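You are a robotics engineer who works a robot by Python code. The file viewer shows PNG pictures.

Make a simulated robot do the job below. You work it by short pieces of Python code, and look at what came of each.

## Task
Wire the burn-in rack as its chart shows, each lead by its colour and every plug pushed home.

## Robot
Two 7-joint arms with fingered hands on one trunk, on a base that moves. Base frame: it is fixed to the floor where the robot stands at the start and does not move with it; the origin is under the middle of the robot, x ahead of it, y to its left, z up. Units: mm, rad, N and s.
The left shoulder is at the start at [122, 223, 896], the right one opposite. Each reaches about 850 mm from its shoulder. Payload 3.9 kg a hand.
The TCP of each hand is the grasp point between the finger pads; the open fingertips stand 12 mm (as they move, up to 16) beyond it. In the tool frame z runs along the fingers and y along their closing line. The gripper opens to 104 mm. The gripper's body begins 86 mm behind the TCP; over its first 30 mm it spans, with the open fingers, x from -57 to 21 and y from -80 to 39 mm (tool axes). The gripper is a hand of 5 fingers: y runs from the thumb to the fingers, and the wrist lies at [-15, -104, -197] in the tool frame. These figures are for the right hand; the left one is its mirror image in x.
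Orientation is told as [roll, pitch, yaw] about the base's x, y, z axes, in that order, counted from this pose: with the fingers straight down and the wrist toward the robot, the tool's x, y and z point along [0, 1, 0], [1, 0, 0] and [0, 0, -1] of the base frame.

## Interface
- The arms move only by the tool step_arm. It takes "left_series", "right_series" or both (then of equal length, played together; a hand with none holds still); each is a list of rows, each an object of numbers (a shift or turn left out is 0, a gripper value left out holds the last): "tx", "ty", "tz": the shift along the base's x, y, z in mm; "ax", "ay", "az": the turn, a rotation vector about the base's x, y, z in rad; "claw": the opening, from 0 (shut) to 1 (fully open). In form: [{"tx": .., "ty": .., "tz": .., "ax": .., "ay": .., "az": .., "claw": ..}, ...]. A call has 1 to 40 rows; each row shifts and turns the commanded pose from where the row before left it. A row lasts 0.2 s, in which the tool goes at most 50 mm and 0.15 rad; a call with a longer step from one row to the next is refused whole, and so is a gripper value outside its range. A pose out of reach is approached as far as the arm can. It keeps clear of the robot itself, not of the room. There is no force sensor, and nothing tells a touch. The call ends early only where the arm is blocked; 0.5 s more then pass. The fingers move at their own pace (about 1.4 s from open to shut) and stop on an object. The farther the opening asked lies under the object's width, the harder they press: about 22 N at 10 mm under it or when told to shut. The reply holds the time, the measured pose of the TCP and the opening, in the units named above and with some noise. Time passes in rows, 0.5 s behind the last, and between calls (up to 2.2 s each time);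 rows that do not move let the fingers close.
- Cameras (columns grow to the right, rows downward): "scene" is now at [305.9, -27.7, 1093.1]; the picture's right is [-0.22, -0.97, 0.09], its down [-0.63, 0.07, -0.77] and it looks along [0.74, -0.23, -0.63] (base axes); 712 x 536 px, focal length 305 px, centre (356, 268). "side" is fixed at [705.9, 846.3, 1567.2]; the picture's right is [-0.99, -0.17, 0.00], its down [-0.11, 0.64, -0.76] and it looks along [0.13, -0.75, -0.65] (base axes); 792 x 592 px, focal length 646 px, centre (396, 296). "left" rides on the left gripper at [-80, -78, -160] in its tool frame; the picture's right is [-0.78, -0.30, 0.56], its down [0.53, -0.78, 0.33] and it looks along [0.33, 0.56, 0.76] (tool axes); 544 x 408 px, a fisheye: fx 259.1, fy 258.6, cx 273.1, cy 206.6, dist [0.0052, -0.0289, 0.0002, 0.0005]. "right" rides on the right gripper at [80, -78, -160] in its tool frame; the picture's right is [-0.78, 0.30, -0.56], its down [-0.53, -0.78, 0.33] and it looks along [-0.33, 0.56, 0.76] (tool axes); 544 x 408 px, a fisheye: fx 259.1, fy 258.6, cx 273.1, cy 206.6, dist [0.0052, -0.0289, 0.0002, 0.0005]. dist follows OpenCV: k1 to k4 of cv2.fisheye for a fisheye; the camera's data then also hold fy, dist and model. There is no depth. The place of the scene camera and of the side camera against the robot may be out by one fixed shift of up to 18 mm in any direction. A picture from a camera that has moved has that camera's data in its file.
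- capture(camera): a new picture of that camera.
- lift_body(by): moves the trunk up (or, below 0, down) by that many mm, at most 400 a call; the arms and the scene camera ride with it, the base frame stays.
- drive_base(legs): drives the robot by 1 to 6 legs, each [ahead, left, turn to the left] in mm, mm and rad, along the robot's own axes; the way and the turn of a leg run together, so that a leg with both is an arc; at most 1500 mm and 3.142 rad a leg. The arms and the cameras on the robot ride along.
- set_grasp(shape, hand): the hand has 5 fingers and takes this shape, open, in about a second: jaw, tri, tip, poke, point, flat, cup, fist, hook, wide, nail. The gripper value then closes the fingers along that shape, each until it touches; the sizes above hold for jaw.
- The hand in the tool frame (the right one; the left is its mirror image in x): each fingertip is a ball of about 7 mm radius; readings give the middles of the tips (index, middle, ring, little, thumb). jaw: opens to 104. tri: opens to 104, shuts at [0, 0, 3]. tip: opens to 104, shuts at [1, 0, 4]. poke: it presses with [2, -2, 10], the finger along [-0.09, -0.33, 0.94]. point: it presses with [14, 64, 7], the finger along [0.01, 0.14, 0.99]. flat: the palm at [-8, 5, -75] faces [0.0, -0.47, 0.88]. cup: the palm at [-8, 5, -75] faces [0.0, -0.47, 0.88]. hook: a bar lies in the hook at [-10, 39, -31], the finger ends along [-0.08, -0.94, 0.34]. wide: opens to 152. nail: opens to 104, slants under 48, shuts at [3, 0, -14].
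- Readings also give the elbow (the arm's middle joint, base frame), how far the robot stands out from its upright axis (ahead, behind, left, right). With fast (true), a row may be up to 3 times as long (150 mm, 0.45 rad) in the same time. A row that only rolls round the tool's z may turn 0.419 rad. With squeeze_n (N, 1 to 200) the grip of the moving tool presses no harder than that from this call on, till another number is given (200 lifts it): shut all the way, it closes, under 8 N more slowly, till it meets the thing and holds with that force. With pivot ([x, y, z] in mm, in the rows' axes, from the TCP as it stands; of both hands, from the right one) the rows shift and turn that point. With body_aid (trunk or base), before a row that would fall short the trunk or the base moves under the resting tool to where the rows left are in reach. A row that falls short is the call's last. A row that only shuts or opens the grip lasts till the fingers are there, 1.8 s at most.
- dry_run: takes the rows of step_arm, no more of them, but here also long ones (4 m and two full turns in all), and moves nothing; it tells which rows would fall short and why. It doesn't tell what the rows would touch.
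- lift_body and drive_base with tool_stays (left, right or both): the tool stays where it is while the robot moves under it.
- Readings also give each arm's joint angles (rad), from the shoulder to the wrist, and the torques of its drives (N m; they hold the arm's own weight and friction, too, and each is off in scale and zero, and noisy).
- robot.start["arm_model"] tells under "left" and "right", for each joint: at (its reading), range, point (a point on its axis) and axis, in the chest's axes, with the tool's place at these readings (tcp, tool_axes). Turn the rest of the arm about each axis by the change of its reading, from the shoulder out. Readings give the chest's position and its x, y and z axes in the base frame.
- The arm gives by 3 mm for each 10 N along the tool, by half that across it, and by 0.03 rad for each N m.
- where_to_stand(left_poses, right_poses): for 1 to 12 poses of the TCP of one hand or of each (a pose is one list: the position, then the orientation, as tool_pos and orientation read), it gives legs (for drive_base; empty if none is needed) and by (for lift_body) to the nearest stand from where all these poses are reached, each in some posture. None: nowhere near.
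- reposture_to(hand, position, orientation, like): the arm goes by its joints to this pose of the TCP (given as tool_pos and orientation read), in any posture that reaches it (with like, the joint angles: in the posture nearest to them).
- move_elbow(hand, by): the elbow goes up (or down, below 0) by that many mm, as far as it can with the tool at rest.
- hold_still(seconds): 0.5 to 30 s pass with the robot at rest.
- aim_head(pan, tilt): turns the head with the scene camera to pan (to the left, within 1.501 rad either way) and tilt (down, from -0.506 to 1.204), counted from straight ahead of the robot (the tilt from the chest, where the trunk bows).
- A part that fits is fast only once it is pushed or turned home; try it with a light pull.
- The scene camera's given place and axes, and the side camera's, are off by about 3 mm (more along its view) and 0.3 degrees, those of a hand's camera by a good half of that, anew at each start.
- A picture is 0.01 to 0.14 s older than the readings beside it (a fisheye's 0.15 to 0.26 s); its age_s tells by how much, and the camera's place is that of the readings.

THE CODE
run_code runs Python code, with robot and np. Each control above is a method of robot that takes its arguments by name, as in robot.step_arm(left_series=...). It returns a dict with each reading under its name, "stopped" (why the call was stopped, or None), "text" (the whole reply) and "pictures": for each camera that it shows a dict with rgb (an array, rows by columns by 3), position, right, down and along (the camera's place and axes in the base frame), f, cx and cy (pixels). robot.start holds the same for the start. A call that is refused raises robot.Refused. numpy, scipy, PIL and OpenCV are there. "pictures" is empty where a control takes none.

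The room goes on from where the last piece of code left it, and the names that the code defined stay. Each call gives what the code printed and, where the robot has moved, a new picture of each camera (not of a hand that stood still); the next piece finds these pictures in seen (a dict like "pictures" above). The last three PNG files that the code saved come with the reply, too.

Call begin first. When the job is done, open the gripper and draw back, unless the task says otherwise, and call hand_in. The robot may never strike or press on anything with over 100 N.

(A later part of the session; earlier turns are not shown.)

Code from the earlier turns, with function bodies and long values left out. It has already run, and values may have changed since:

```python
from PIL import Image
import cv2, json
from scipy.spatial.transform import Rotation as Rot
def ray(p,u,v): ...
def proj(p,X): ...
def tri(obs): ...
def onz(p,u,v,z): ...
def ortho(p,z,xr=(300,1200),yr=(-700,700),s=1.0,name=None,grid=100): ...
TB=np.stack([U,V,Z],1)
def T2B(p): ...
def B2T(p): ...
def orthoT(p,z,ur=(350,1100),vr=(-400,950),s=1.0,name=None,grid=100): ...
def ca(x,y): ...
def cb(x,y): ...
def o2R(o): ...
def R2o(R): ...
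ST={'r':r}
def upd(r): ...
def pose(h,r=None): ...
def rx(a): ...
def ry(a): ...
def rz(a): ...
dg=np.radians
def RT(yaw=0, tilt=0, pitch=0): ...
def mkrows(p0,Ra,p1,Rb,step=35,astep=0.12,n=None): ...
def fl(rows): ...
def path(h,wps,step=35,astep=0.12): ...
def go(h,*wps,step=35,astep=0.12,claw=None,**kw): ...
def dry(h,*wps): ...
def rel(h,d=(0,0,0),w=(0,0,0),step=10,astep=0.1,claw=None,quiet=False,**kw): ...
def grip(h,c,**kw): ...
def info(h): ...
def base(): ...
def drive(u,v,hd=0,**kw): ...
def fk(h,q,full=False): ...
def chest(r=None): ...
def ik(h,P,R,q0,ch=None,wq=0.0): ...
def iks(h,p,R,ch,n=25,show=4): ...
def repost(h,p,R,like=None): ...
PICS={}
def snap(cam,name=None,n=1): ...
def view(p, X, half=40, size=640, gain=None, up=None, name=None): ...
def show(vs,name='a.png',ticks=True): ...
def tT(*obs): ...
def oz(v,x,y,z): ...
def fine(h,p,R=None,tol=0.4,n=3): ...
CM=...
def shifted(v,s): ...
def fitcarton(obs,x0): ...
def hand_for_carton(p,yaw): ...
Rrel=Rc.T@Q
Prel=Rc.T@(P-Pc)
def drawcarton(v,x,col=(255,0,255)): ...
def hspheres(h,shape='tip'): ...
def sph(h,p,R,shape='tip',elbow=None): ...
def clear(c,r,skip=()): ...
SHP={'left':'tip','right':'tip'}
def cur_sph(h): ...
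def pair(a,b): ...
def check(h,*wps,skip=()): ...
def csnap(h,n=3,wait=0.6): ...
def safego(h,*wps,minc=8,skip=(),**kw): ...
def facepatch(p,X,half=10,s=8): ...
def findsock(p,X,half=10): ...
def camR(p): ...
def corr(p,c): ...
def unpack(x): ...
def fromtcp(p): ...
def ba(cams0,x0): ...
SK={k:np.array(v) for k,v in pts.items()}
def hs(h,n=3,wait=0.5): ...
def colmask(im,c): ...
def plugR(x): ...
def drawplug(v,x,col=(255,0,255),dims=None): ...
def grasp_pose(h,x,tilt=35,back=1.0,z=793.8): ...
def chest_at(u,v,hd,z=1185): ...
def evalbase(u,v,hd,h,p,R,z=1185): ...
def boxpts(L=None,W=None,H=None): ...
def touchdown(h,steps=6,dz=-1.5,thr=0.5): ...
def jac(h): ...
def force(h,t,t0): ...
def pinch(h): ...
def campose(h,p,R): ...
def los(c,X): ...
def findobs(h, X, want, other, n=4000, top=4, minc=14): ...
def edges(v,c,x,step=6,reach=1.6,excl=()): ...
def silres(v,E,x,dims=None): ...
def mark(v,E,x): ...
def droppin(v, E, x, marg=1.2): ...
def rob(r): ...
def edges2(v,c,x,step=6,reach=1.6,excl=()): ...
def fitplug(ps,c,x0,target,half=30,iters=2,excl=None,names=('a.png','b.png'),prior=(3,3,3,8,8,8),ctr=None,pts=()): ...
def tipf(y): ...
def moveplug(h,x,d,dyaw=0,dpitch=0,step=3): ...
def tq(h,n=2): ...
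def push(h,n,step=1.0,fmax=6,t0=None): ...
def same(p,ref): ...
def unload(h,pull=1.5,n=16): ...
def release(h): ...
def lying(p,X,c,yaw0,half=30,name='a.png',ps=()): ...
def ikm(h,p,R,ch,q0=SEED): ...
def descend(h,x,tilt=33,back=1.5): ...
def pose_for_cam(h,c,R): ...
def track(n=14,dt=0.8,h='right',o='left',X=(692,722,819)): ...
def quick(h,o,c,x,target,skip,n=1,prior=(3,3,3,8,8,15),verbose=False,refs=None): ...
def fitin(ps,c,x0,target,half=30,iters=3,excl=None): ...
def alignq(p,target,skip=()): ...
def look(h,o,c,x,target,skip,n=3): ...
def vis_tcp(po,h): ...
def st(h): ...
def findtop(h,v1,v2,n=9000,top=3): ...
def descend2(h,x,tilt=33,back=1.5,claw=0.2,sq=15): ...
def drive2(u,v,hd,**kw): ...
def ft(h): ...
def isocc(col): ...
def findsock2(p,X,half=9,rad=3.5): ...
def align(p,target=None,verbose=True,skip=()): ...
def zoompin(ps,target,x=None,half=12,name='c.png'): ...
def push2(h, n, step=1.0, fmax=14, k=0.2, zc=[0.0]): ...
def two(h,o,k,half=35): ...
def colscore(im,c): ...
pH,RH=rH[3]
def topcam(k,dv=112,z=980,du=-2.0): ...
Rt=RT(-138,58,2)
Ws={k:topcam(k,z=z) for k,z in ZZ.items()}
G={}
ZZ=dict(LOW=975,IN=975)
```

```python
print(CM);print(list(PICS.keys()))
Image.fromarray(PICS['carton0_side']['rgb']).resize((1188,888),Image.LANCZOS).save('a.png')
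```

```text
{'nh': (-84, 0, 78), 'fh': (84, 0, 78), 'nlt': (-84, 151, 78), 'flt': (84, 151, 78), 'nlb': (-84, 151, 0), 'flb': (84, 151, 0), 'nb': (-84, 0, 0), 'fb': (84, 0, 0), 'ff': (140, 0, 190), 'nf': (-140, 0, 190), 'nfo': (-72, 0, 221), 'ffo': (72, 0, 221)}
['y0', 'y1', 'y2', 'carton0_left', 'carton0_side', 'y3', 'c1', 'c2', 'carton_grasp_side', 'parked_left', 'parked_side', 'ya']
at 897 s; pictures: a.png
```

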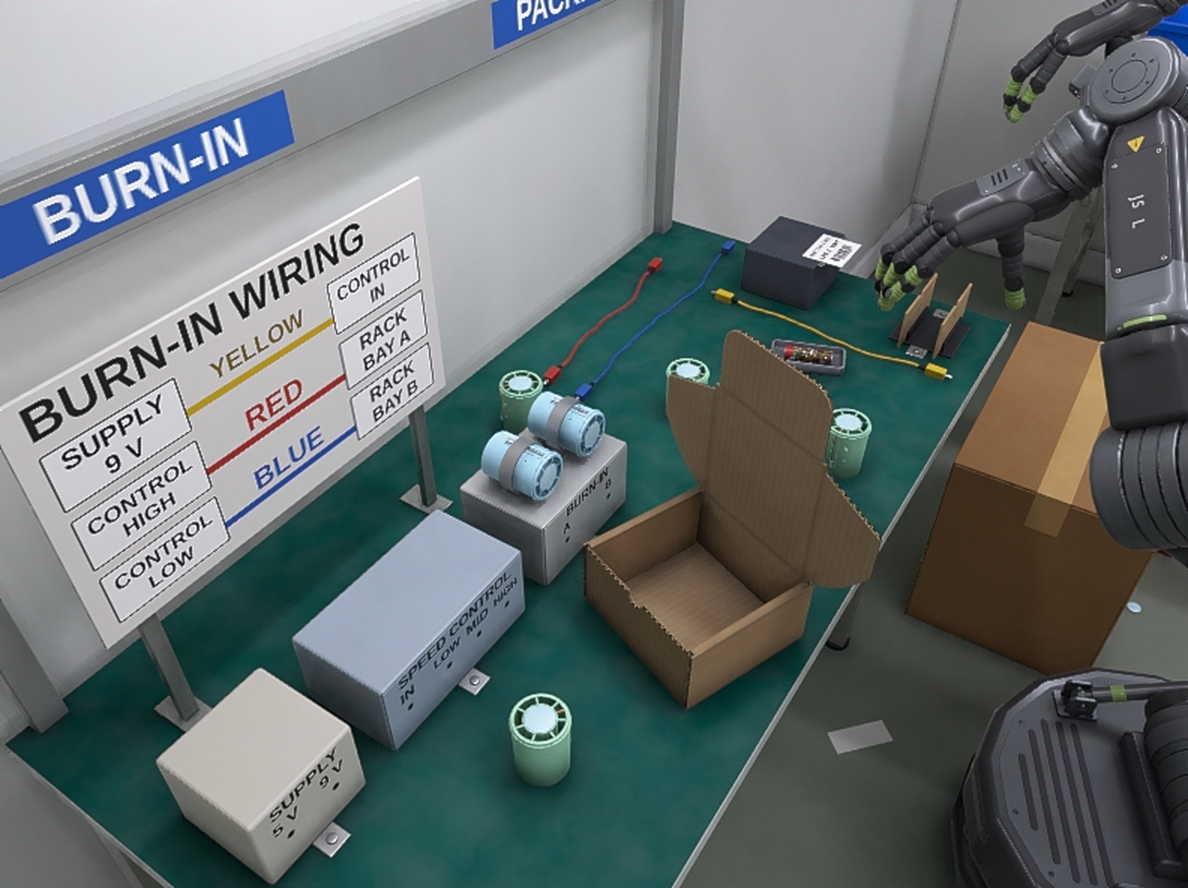

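```python
W=[((740,720,1040),RT(-115,48)),((640,740,1080),RT(-85,35))];check('left',*W);go('left',*W,step=25)
sc=snap('scene',n=4);s=snap('side',n=4,name='wired_side')
def foot(c,yaw):
    Rm=rz(dg(yaw))[:2,:2];return np.array(c)+np.array([(-84,-75.5),(84,-75.5),(84,75.5),(-84,75.5)])@Rm.T
def omap(p,polys,name,z=782,ur=(400,760),vr=(250,860),s_=2.0):
    im=orthoT(p,z,ur,vr,s_,grid=50)
    for P,col in polys:
        q=np.stack([(vr[1]-P[:,1])*s_,(ur[1]-P[:,0])*s_],1);cv2.polylines(im,[q.astype(np.int32)],True,col,2)
    Image.fromarray(im).save(name)
omap(sc,[(foot((571,464),-21.5),(255,0,255)),(foot((540,452),-10),(255,255,255))],'a.png')
omap(shifted(s,(4,6,6)),[(foot((571,464),-21.5),(255,0,255)),(foot((540,452),-10),(255,255,255))],'b.png')
omap(shifted(PICS['carton0_side'],(4,6,6)),[(foot((571,464),-21.5),(255,0,255))],'c.png',z=780)
print(Prel,Rrel)
```

```text
-> [ 740.  720. 1040.] clear (109.2, 'chart', 10) other 565 ikerr 0.000 mg 0.20 elb [ 381.4  952.5 1270. ]
 -> [ 640.  740. 1080.] clear (171.8, 'chart', 0) other 544 ikerr 0.000 mg 0.05 elb [ 277.2  999.4 1277.4]
left T [ 640.6  738.1 1078.9] ypr [-85.1  -0.1  35.1] open 24.3 q [2.43, 1.28, -2.31, 2.03, -1.14, 0.69, 2.0] elb [ 278.1 1002.6 1256.8]
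[ -1.8  -6.  256.7] [[ 0.9 -0.   0.4]
 [-0.1 -1.   0.1]
 [ 0.4 -0.2 -0.9]]
at 900 s; pictures: scene, left, side, a.png, b.png, c.png
```

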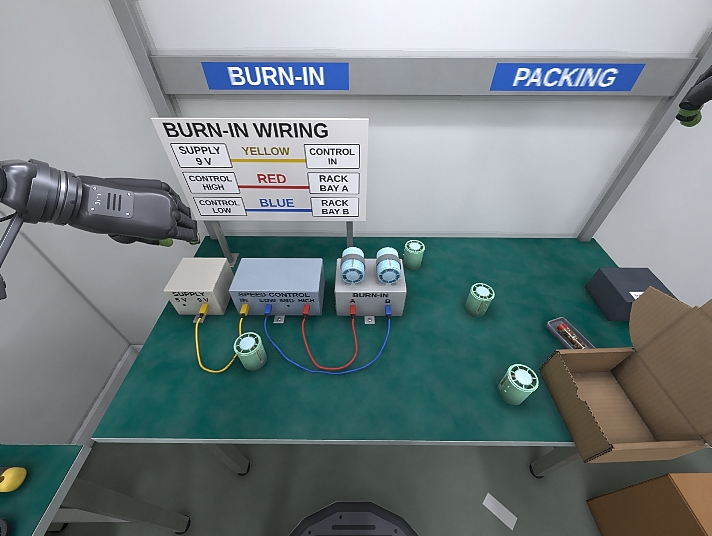

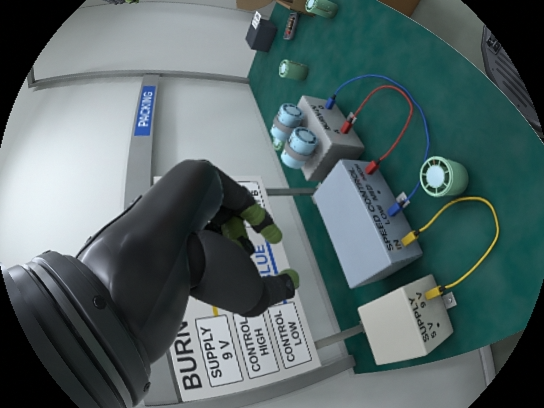

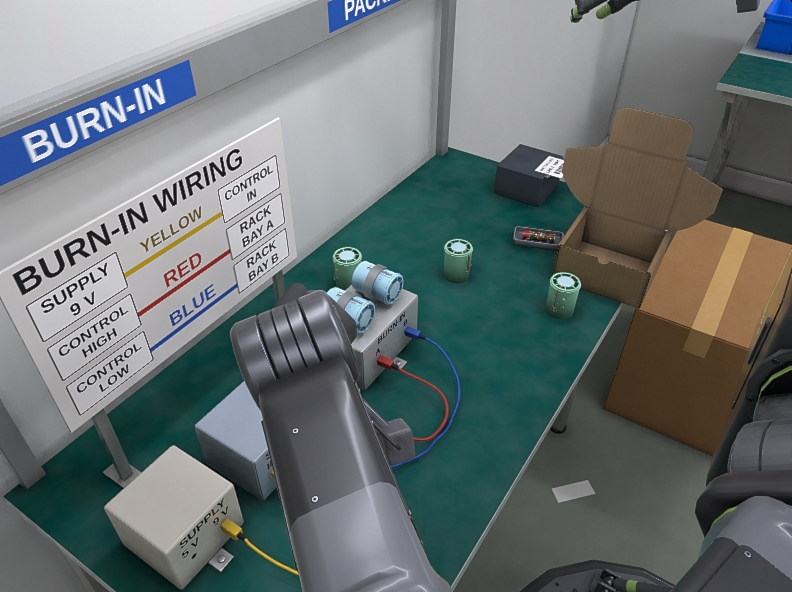

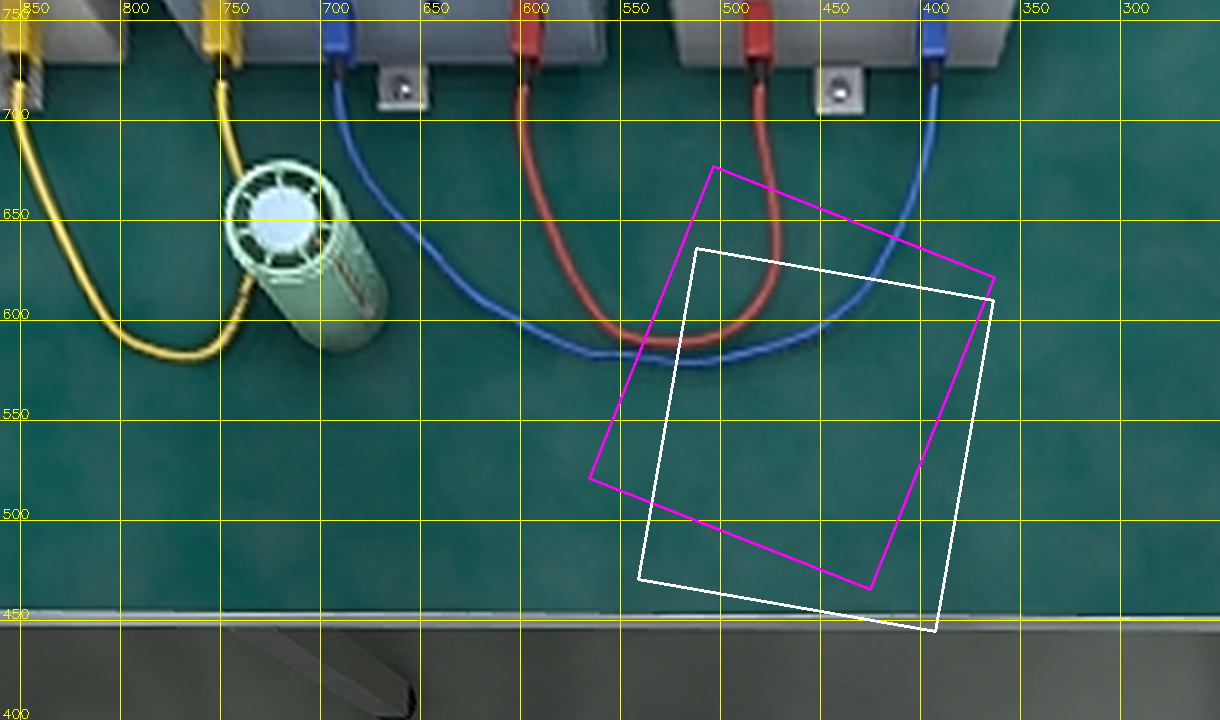

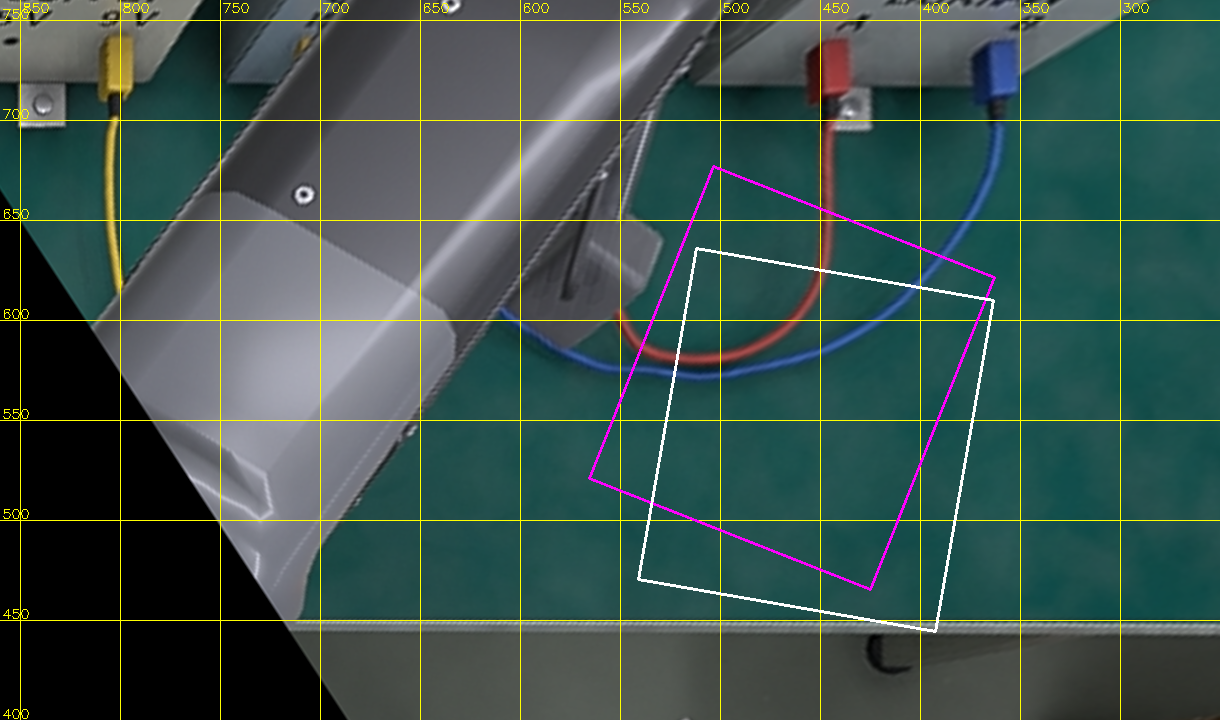

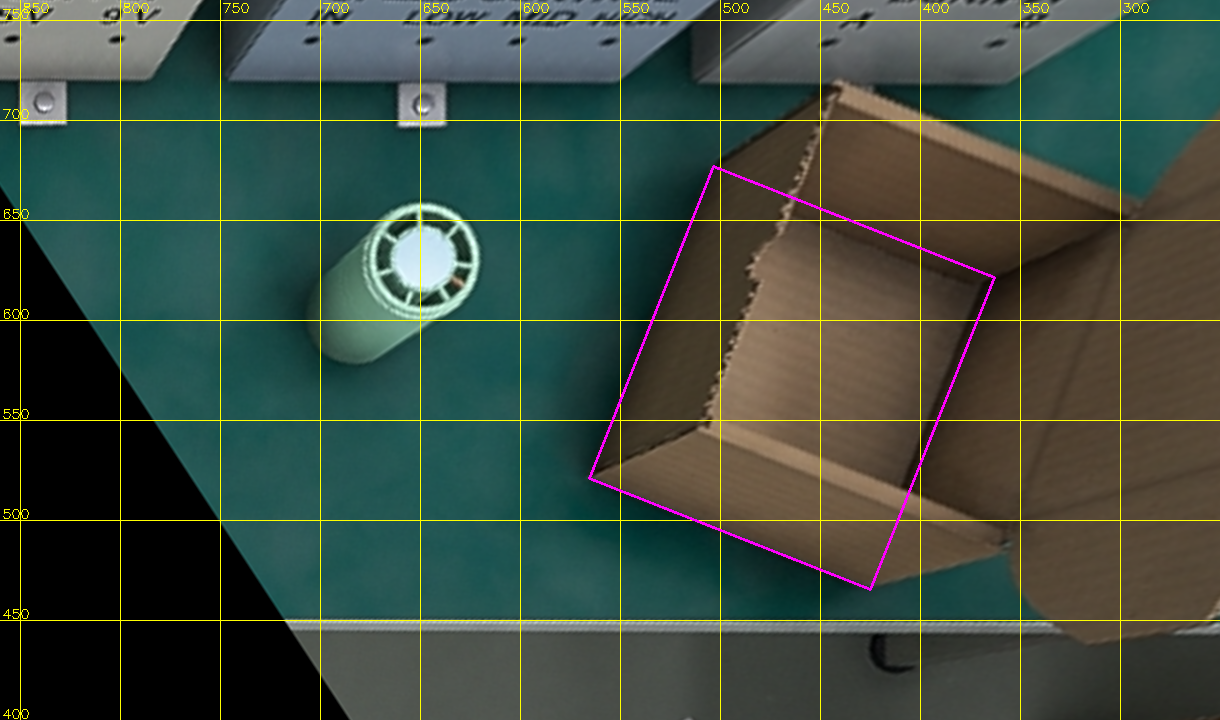

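```python
repost('left',(620,700,1090),RT(-86,25),like=[1.7,1.2,-1.2,2.3,1.5,-1.2,-0.3])
s=shifted(snap('side',n=3),(4,6,6));sc=shifted(snap('scene',n=3),(4,6,6))
xc=np.array([502,-66,780,4,0,0.])
v1=view(s,(502,0,900),220);v2=view(sc,(502,0,900),220)
drawcarton(v1,xc);drawcarton(v2,xc);show([v1,v2],'a.png')
```

```text
left T [ 620.4  699.9 1090.2] ypr [-86.   0.  25.] open 24.3 q [1.15, 1.09, -0.7, 2.0, 1.7, -1.32, -0.81] elb [ 347.8  979.2 1128.5]
at 904 s; pictures: scene, left, side, a.png
```

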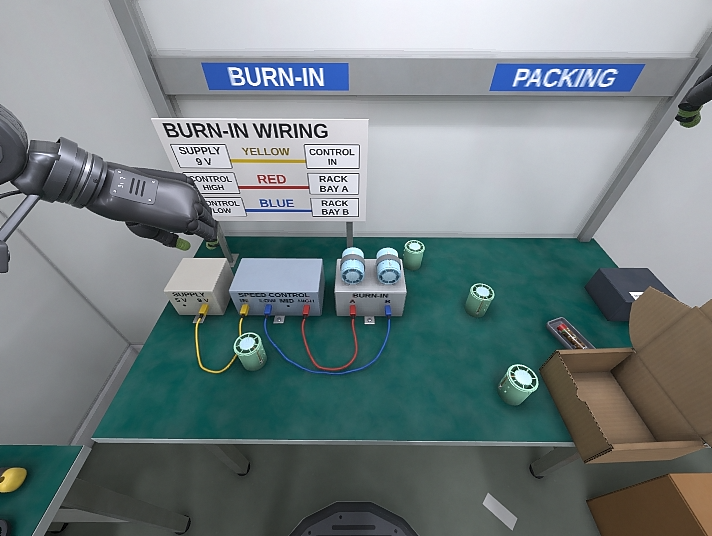

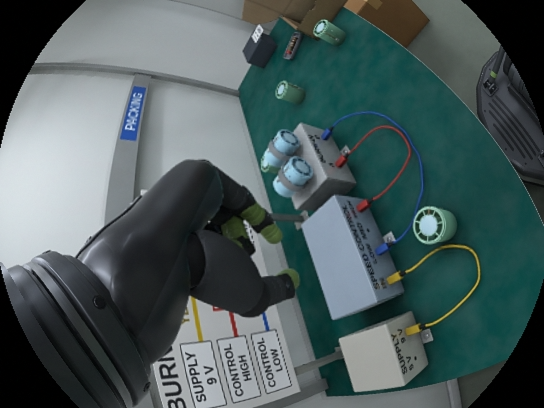

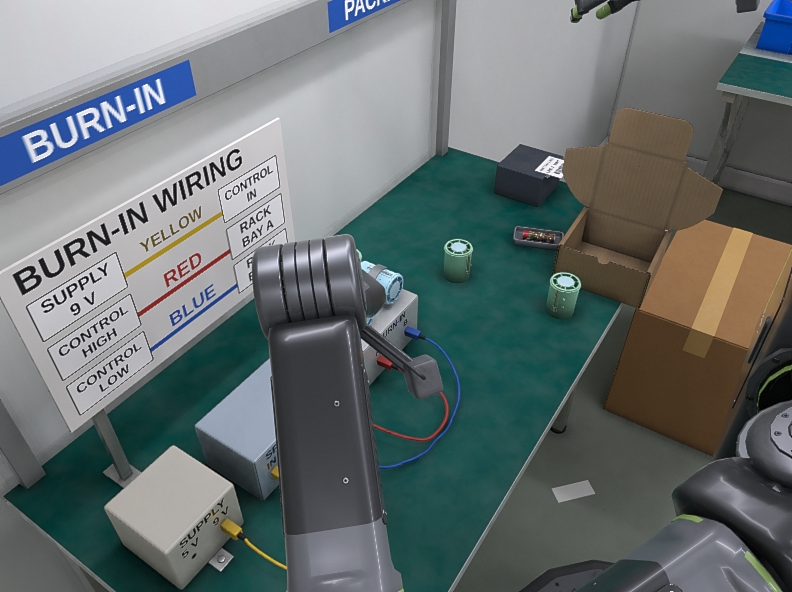

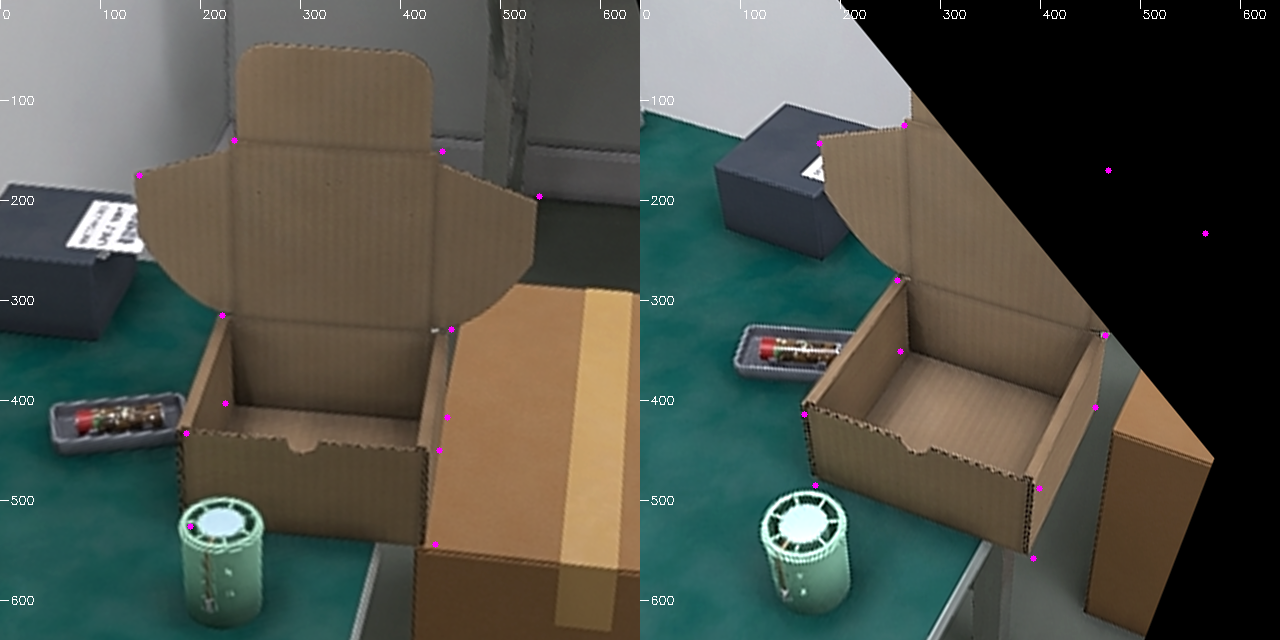

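```python
obs=[(v1,'flt',(178,428)),(v1,'nlt',(428,448)),(v1,'nlb',(425,543)),(v1,'fh',(224,315)),(v1,'nh',(446,330)),(v1,'ff',(135,174)),(v1,'nf',(538,200)),
     (v2,'flt',(163,403)),(v2,'nlt',(392,480)),(v2,'nlb',(390,553)),(v2,'flb',(172,478)),(v2,'fh',(261,277)),(v2,'nh',(466,334))]
xc,e=fitcarton(obs,xc);print(xc,e)
r=upd(robot.set_grasp(shape='jaw',hand='left'));SHP['left']='jaw'
go('left',((620,640,1150),RT(-88,25)),step=30,claw=0.55,squeeze_n=200)
drive2(60,90,0);info('left');info('right')
Rg=RT(xc[3]-90,25);g=np.array([xc[0],xc[1],1036])
check('left',(g+[0,60,110],Rg),(g+[0,0,90],Rg),(g,Rg),skip=('lid',));print(dry('left',(g+[0,60,110],Rg),(g+[0,0,90],Rg),(g,Rg))[:400])
```

```text
[504.6 -72.7 774.4   2.2   0.3   1. ] 1.3993803373864608
left T [ 619.2  639.9 1149.4] ypr [-88.1  -0.1  24.9] open 57.8 q [1.37, 0.88, -0.73, 1.97, 1.67, -1.47, -0.64] elb [ 413.   940.4 1149.1]
base T [57.9 86.3] hdg 0.0 chest [  39.1   84.6 1184.8] [-301.0, 91.0] [484.0, 367.0, 546.0, 611.0]
left T [ 499.8  253.3 1149.3] ypr [-88.3   0.1  24.9] open 56.7 q [1.36, 0.88, -0.73, 1.97, 1.67, -1.47, -0.64] elb [ 291.6  554.  1151.4]
right T [ 480.  -281.6 1268.9] ypr [ 55.   -0.1 -44.9] open 27.7 q [2.33, 1.4, -1.5, 2.03, 1.6, -1.34, -0.52] elb [ 137.1 -456.2 1236.7]
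 -> [ 504.6  -12.7 1146. ] clear (297.0, 'carton', 7) other 176 ikerr 0.000 mg 0.54 elb [ 401.7  351.2 1182.1]
 -> [ 504.6  -72.7 1126. ] clear (277.0, 'carton', 7) other 134 ikerr 0.000 mg 0.43 elb [ 404.3  300.9 1180.1]
 -> [ 504.6  -72.7 1036. ] clear (187.0, 'carton', 7) other 154 ikerr 0.000 mg 0.44 elb [ 399.1  314.7 1125.4]
every row is in reach
left fingertips at the last pose, as now bent (base frame): [[418.0, -298.0, 1030.0], [432.0, -304.0, 1037.0], [444.0, -310.0, 1047.0], [452.0, -314.0, 1065.0], [449.0, -234.0, 1033.0]]
at 910 s; pictures: scene, right, left, side
```

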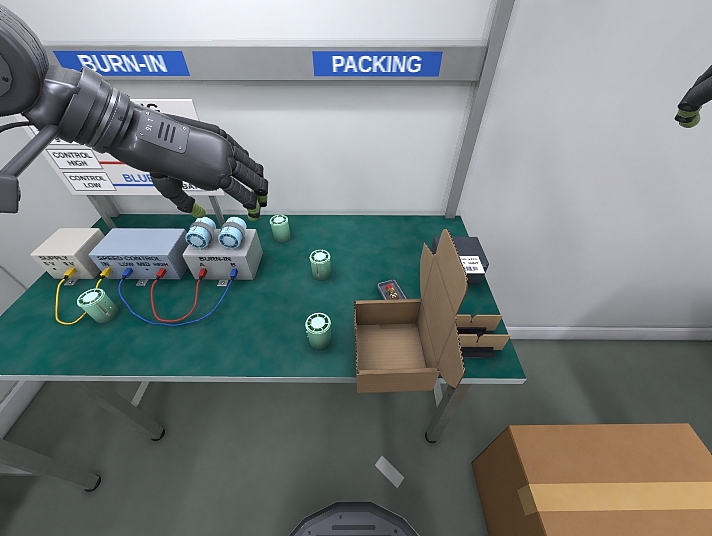

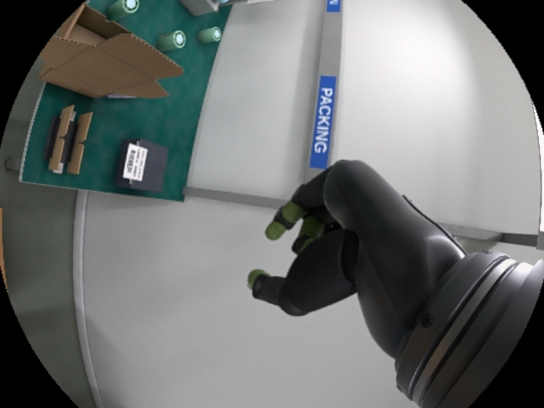

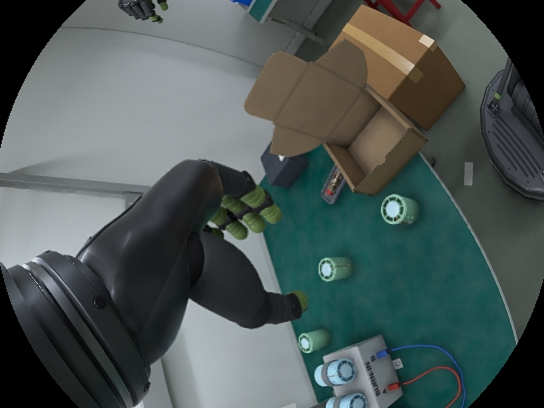

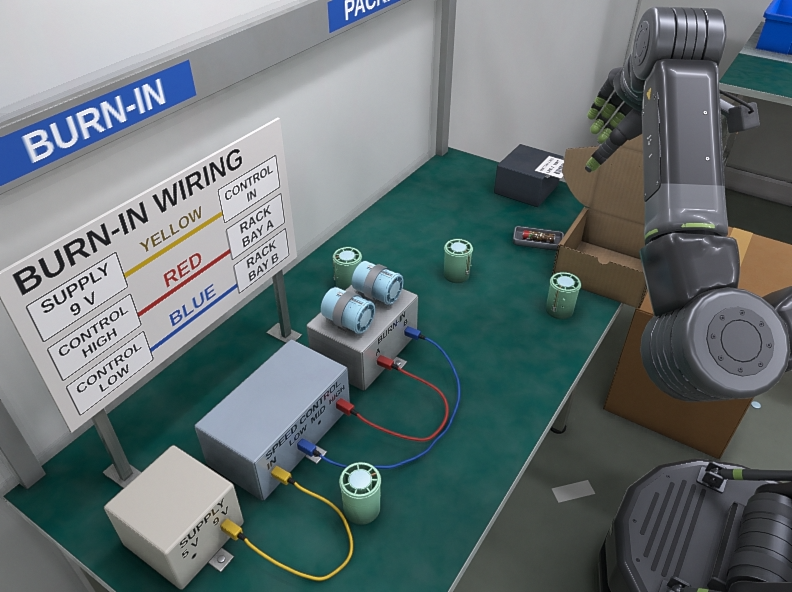

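```python
xc=np.array([504,-68,780,2.2,0,0.]);Rg=RT(xc[3]-90,25);g=np.array([xc[0],xc[1],1036])
go('left',(g+[0,60,110],Rg),(g+[0,0,75],Rg),step=30)
sc=shifted(snap('scene',n=3),(4,6,6));pl=hs('left');pr=hs('right')
vs=[view(sc,(502,-40,950),200),view(pl,(502,-60,1000),130),view(pr,(502,-60,1000),170)]
for v in vs:
    drawcarton(v,xc)
    for q in [(-72,0,298),(72,0,298)]:
        uv=proj(v,T2B(rz(dg(xc[3]))@np.array(q)+xc[:3]));cv2.circle(v['rgb'],(int(uv[0]),int(uv[1])),3,(0,255,255),-1)
show(vs[:2],'a.png');show(vs[2:],'b.png')
```

```text
left T [ 502.8  -68.  1112.4] ypr [-87.5   0.   25. ] open 56.9 q [1.54, 0.06, -1.13, 1.65, 1.16, -1.33, -0.16] elb [ 405.8  312.8 1171.5]
at 914 s; pictures: scene, left, side, a.png, b.png
```

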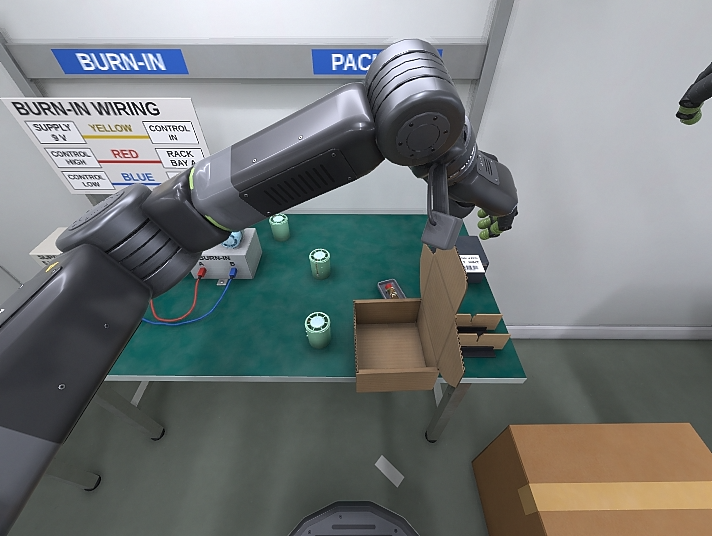

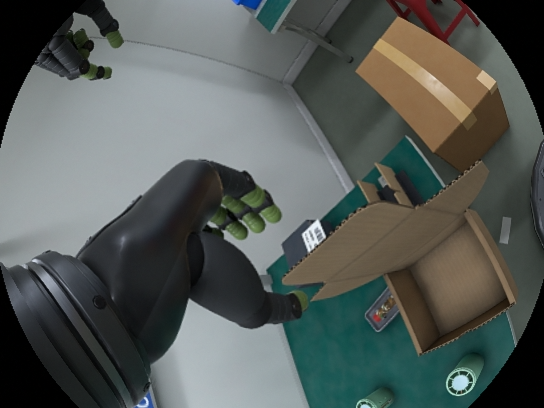

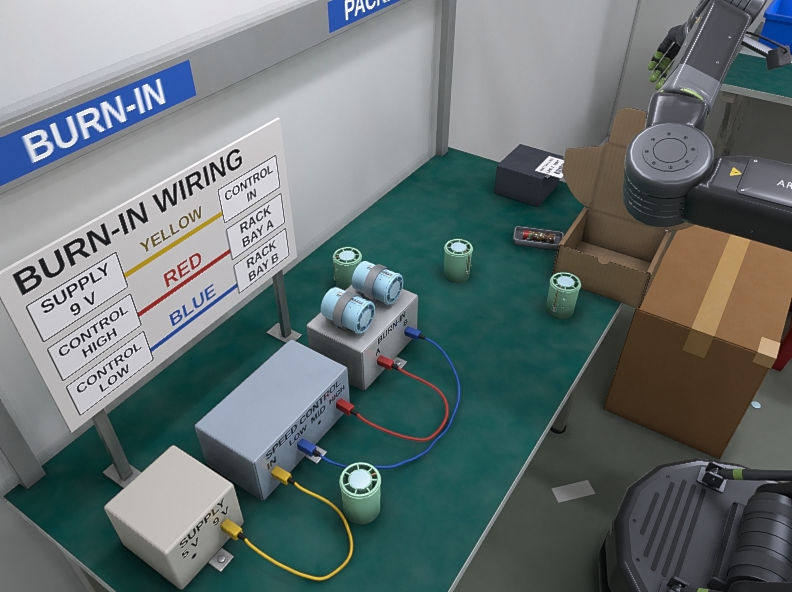

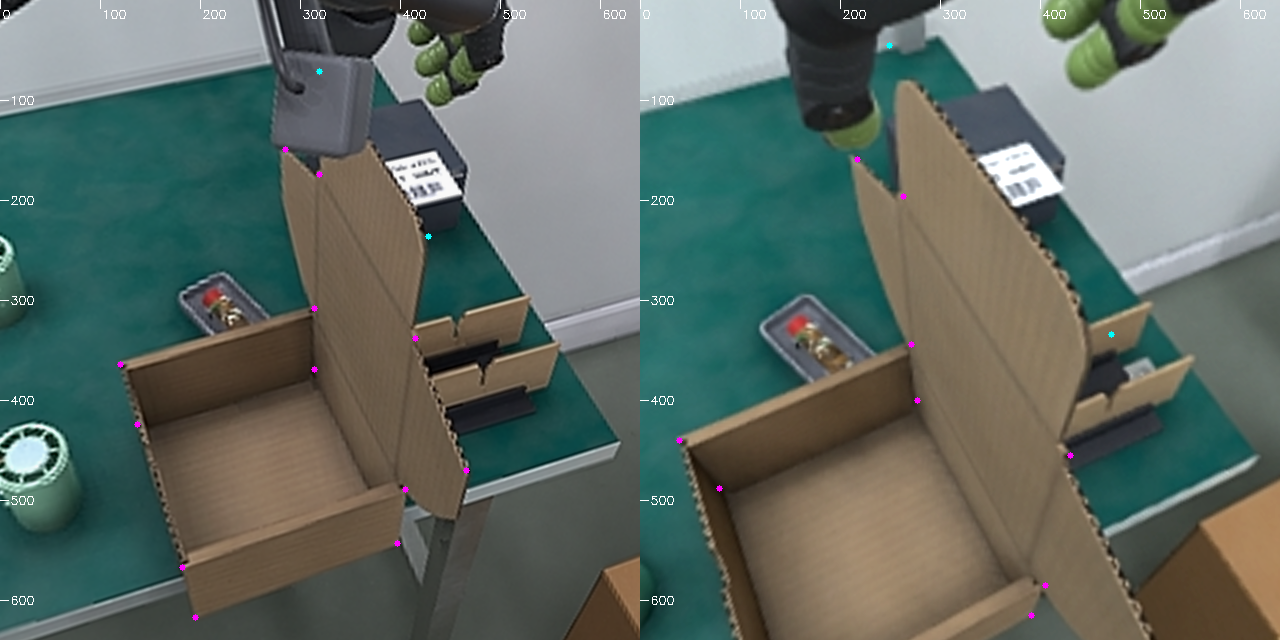

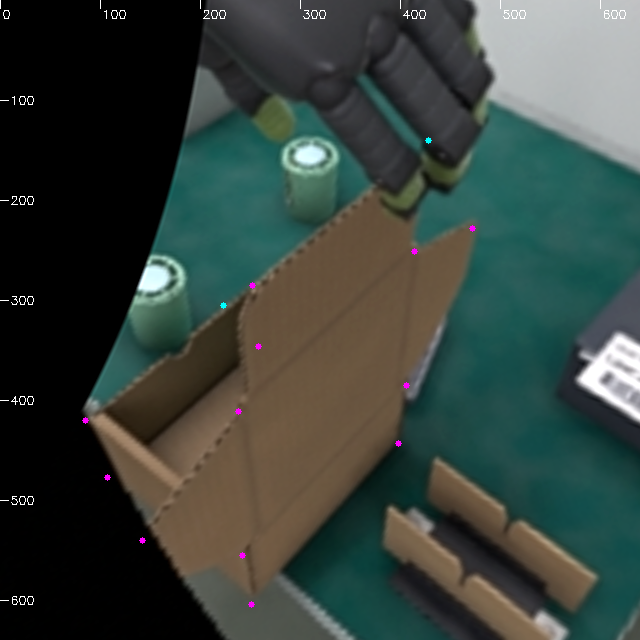

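```python
go('left',(g,Rg),step=12)
t0=tq('left')
r=upd(robot.step_arm(left_series=[{'claw':c} for c in [0.45,0.35,0.25,0.15,0.08,0.0,0.0]]));print(r['left_opening'],r['left_fingertips'],force('left',r['left_joint torques'],t0))
r=rel('left',(0,0,35),step=6);print(force('left',tq('left'),t0),r['left_opening'],r['left_fingertips'])
sc=shifted(snap('scene',n=2),(4,6,6));s=shifted(snap('side',n=2),(4,6,6));pl=hs('left')
vs=[view(sc,(502,0,920),200),view(pl,(502,0,900),150)]
for v in vs: drawcarton(v,xc+[0,0,35,0,0,0])
show(vs,'a.png')
```

```text
left T [ 504.3  -66.  1034.6] ypr [-88.1  -0.1  25. ] open 56.9 q [1.4, 0.1, -1.23, 1.7, 1.03, -1.24, -0.15] elb [ 402.6  322.4 1120.7]
5.3 [[-6.0, 11.2, 2.7], [11.2, 7.9, 3.2], [28.3, 6.3, 0.3], [43.2, 7.7, -11.8], [-1.0, -2.7, 1.2]] [ 0.2 -0.3  0.6]
left T [ 504.3  -67.8 1069.3] ypr [-88.1  -0.1  25. ] open 3.9 q [1.46, 0.08, -1.18, 1.68, 1.09, -1.29, -0.16] elb [ 405.3  317.3 1141.1]
[-0.3 -0.  -0.4] 3.9 [[-6.8, 8.9, 4.0], [12.2, 7.3, 2.7], [27.8, 5.9, 0.8], [43.2, 7.7, -11.8], [-1.8, -2.7, 1.4]]
at 924 s; pictures: scene, left, side, a.png
```

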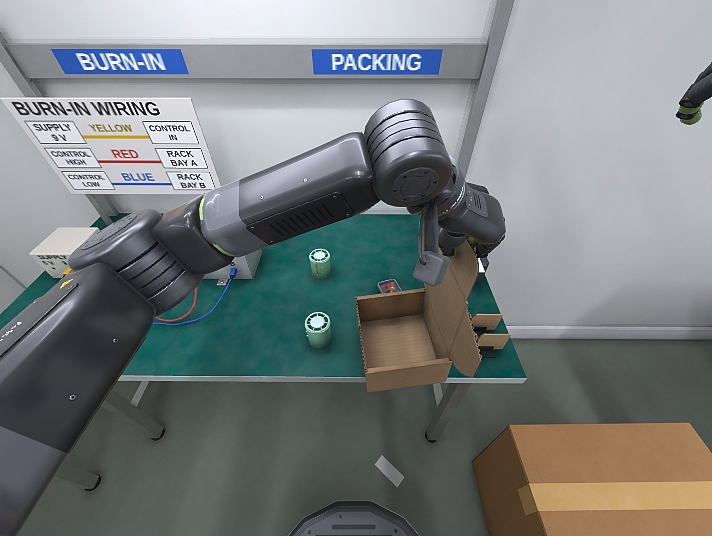

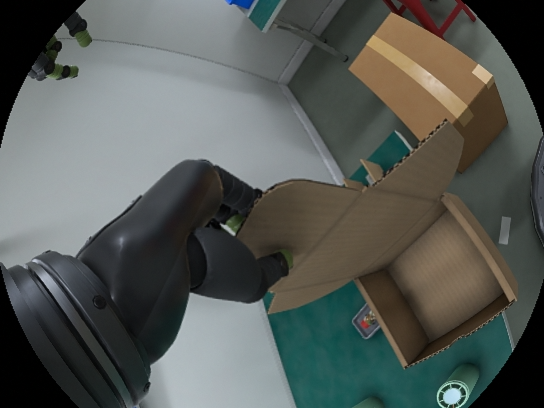

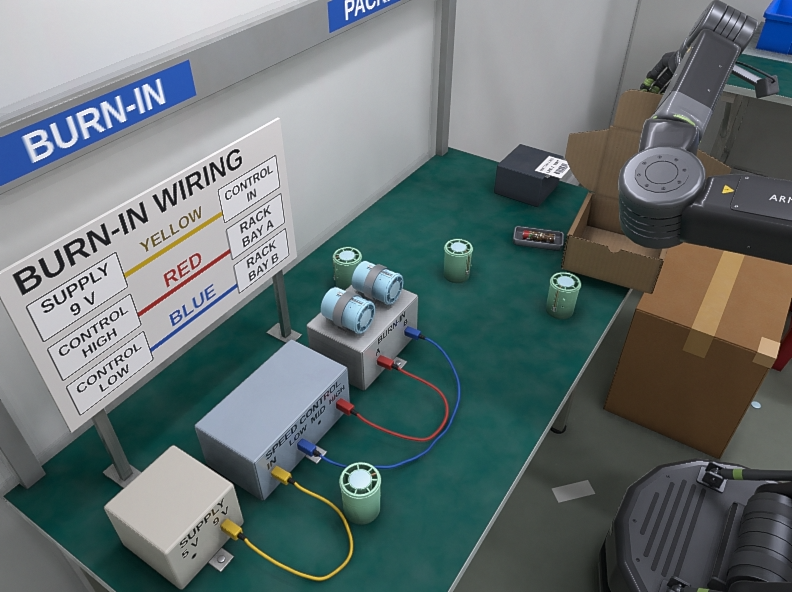

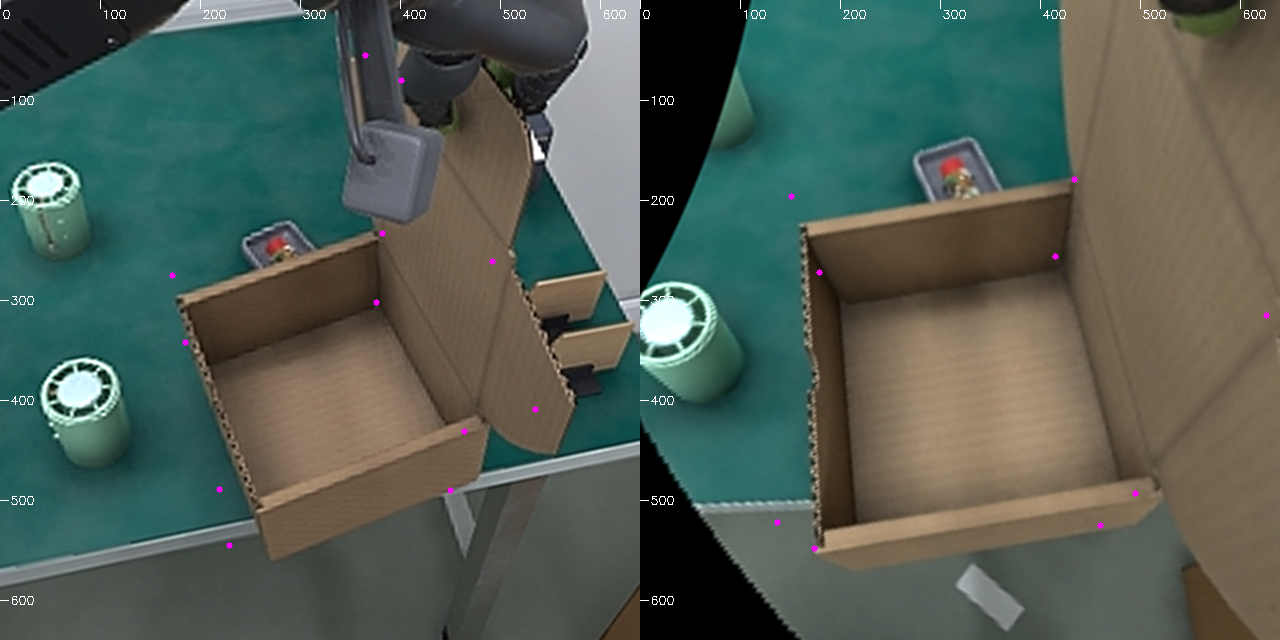

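```python
rel('left',(0,0,85),step=10)
drive2(60,455,0);info('left');r=ST['r'];print(r['left_opening'],r['left_fingertips'])
sc=shifted(snap('scene',n=2),(4,6,6));s=shifted(snap('side',n=2),(4,6,6));pl=hs('left')
P=B2T(pose('left')[0]);vs=[view(s,P+[0,70,-150],200),view(pl,P+[0,70,-200],150)]
xg=np.r_[P[0],P[1],P[2]-256,9,0,0]
show(vs,'a.png')
```

```text
left T [ 505.   -66.3 1155.1] ypr [-88.1  -0.2  25. ] open 4.8 q [1.61, 0.03, -1.07, 1.58, 1.22, -1.39, -0.19] elb [ 403.   303.  1193.6]
base T [ 59.6 452.7] hdg 0.0 chest [  40.8  448.4 1183.5] [-299.0, 93.0] [487.0, 368.0, 283.0, 615.0]
left T [ 505.7  298.1 1154.7] ypr [-88.1   0.1  25. ] open 4.3 q [1.61, 0.03, -1.07, 1.58, 1.22, -1.39, -0.19] elb [ 405.3  667.2 1193.4]
4.3 [[-9.9, 7.5, 2.6], [12.0, 7.6, 3.2], [26.4, 7.4, 1.0], [43.2, 7.7, -11.8], [-1.9, -4.8, 1.2]]
at 930 s; pictures: scene, right, left, side, a.png
```

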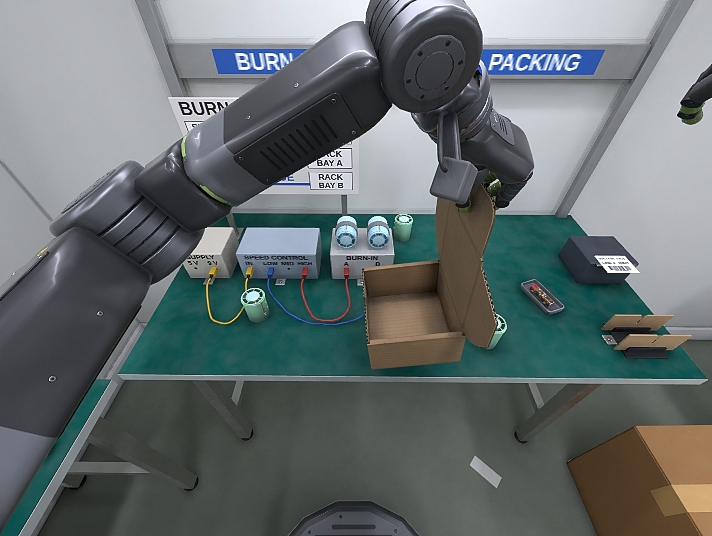

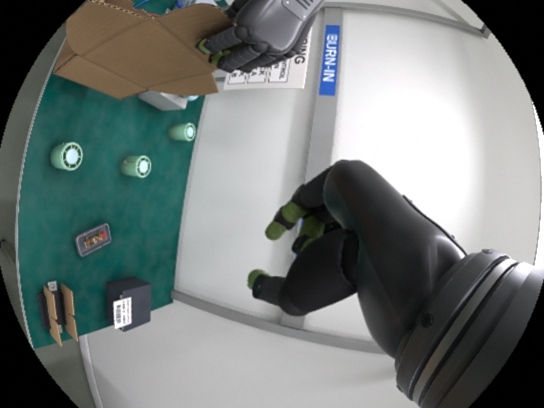

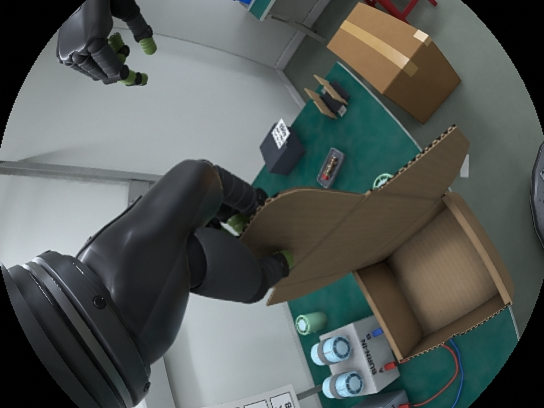

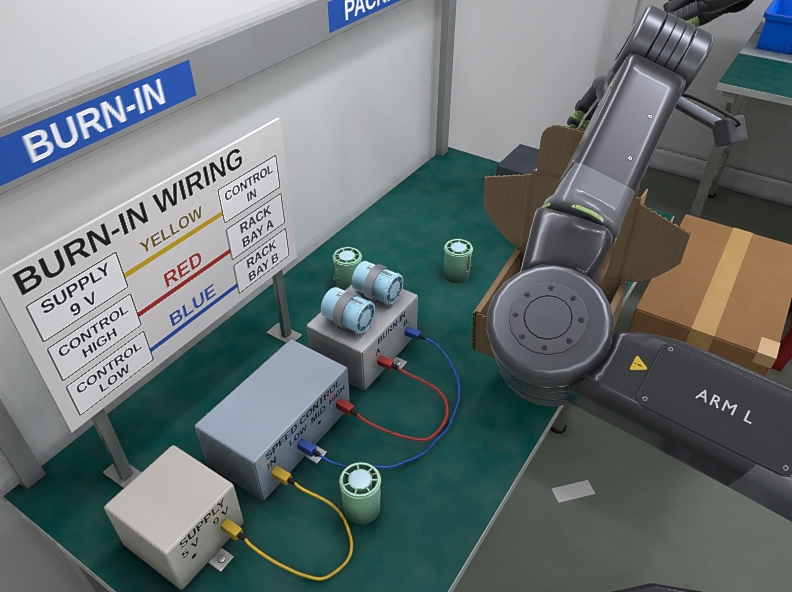

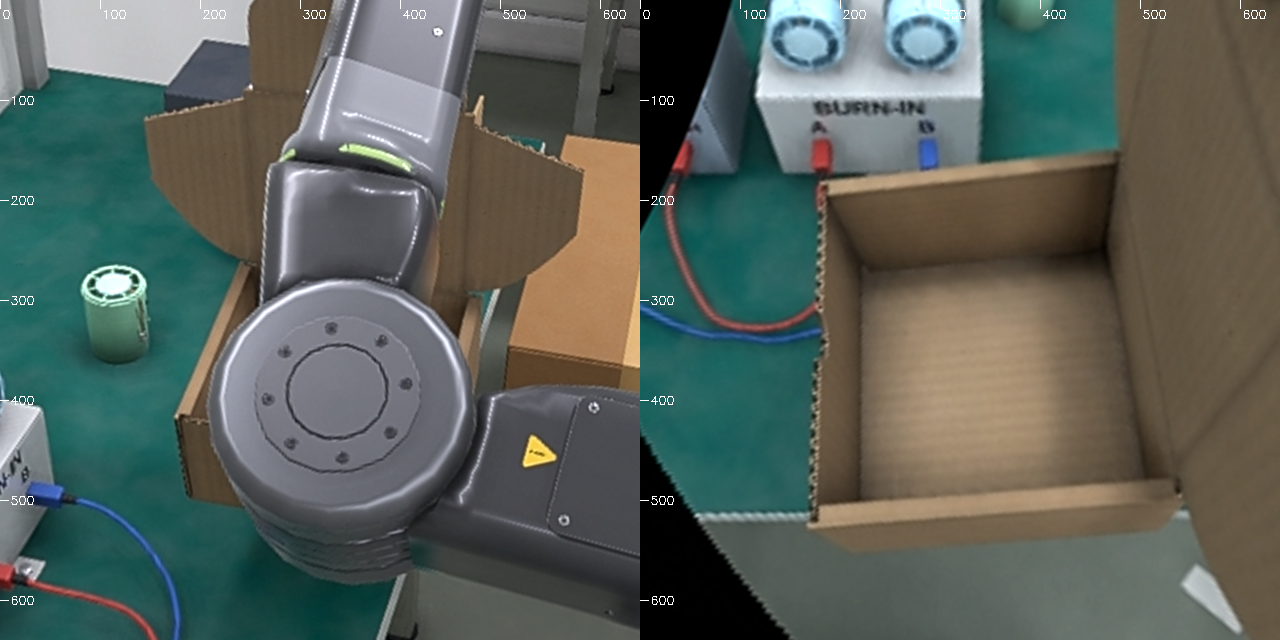

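```python
v1,v2=vs
obs=[(v1,'flt',(177,416)),(v1,'flb',(187,497)),(v1,'fh',(244,262)),(v1,'ff',(145,118)),(v1,'nf',(584,172)),(v1,'nh',(480,298)),
     (v2,'flt',(180,183)),(v2,'fh',(478,150)),(v2,'nh',(541,482)),(v2,'nlt',(168,522)),(v2,'nlb',(210,550)),(v2,'nb',(520,530)),
     (sc,'flt',(363,269)),(sc,'fh',(439,261)),(sc,'nlt',(368,342)),(sc,'nlb',(371,369)),(sc,'nb',(461,361))]
xh,e=fitcarton(obs,xg);print(xh,e)
Pb,Rb=pose('left');Rc=TB@Rot.from_euler('ZYX',xh[3:],degrees=True).as_matrix()
Prel=Rc.T@(Pb-T2B(xh[:3]));Rrel=Rc.T@Rb;print(Prel)
def lidc(c,yaw,z=780): return np.r_[np.array(c)+rz(dg(yaw))[:2,:2]@np.array([0,-75.5]),z]
for c,y,z in [((505,345),-15,900),((505,345),-15,782),((537,450),-10,782)]:
    p,R=hand_for_carton(lidc(c,y,z),y);print(foot(c,y).round().tolist());evalbase(60,453,0,'left',p,R);evalbase(60,520,0,'left',p,R);print(p)
```

```text
[501.  278.4 899.7   2.3   0.6  -5.5] 2.4783360307384235
[  2.5  -2.7 255.3]
[[404.0, 294.0], [567.0, 250.0], [606.0, 396.0], [443.0, 440.0]]
(60, 453, 0) left err 0.000 mg 0.30 [1.59, -0.1, -1.01, 1.43, 1.32, -1.45, -0.54] elb [ 403.3  627.4 1191.5]
(60, 520, 0) left err 0.000 mg 0.11 [1.64, -0.3, -1.02, 1.18, 1.27, -1.4, -0.59] elb [ 386.8  632.3 1205. ]
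[ 487.1  268.8 1155.3]
[[404.0, 294.0], [567.0, 250.0], [606.0, 396.0], [443.0, 440.0]]
(60, 453, 0) left err 0.000 mg 0.38 [1.4, -0.02, -1.2, 1.56, 1.2, -1.27, -0.52] elb [ 401.1  652.5 1125.5]
(60, 520, 0) left err 0.000 mg 0.18 [1.41, -0.22, -1.19, 1.32, 1.14, -1.25, -0.55] elb [ 389.9  652.9 1131.5]
[ 487.1  268.8 1037.3]
[[441.0, 390.0], [607.0, 361.0], [633.0, 510.0], [467.0, 539.0]]
(60, 453, 0) left err 0.000 mg 0.66 [1.38, 0.26, -1.15, 1.7, 1.27, -1.28, -0.56] elb [ 394.5  742.3 1120.8]
(60, 520, 0) left err 0.000 mg 0.46 [1.4, 0.06, -1.18, 1.54, 1.2, -1.27, -0.53] elb [ 402.1  746.3 1125.9]
[ 525.8  372.5 1037.3]
at 930 s; pictures: none, as the robot has not moved
```

```python
cS,yS=(508,345),-15
W=[hand_for_carton(lidc(cS,yS,895),yS),hand_for_carton(lidc(cS,yS,802),yS)]
check('left',*W,skip=('lid','carton'))
go('left',W[0],step=8,astep=0.04);go('left',W[1],step=10)
sc=shifted(snap('scene',n=2),(4,6,6));s=shifted(snap('side',n=2),(4,6,6));pl=hs('left');pr=hs('right')
xe=np.r_[lidc(cS,yS,802),yS,0,0]
vs=[view(s,(508,345,880),200),view(pl,(508,345,840),150),view(sc,(508,345,860),180),view(pr,(508,300,880),200)]
for v in vs: drawcarton(v,xe)
show(vs[:2],'a.png');show(vs[2:],'b.png')
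```

```text
-> [ 490.1  268.8 1150.3] clear (317.0, 'f1', 11) other 97 ikerr 0.000 mg 0.32 elb [ 402.4  633.7 1198.2]
 -> [ 490.1  268.8 1057.3] clear (230.9, 'f2', 7) other 117 ikerr 0.000 mg 0.34 elb [ 401.7  650.1 1140.1]
left T [ 490.5  268.6 1151.6] ypr [-105.3    5.3   25.6] open 4.9 q [1.71, -0.03, -1.17, 1.44, 1.48, -1.3, -0.52] elb [ 402.6  649.4 1223.6]
left T [ 489.5  268.3 1057.6] ypr [-105.4    5.6   25.3] open 4.1 q [1.59, 0.02, -1.33, 1.55, 1.38, -1.15, -0.47] elb [ 407.1  667.5 1180.9]
at 935 s; pictures: scene, left, side, a.png, b.png
```

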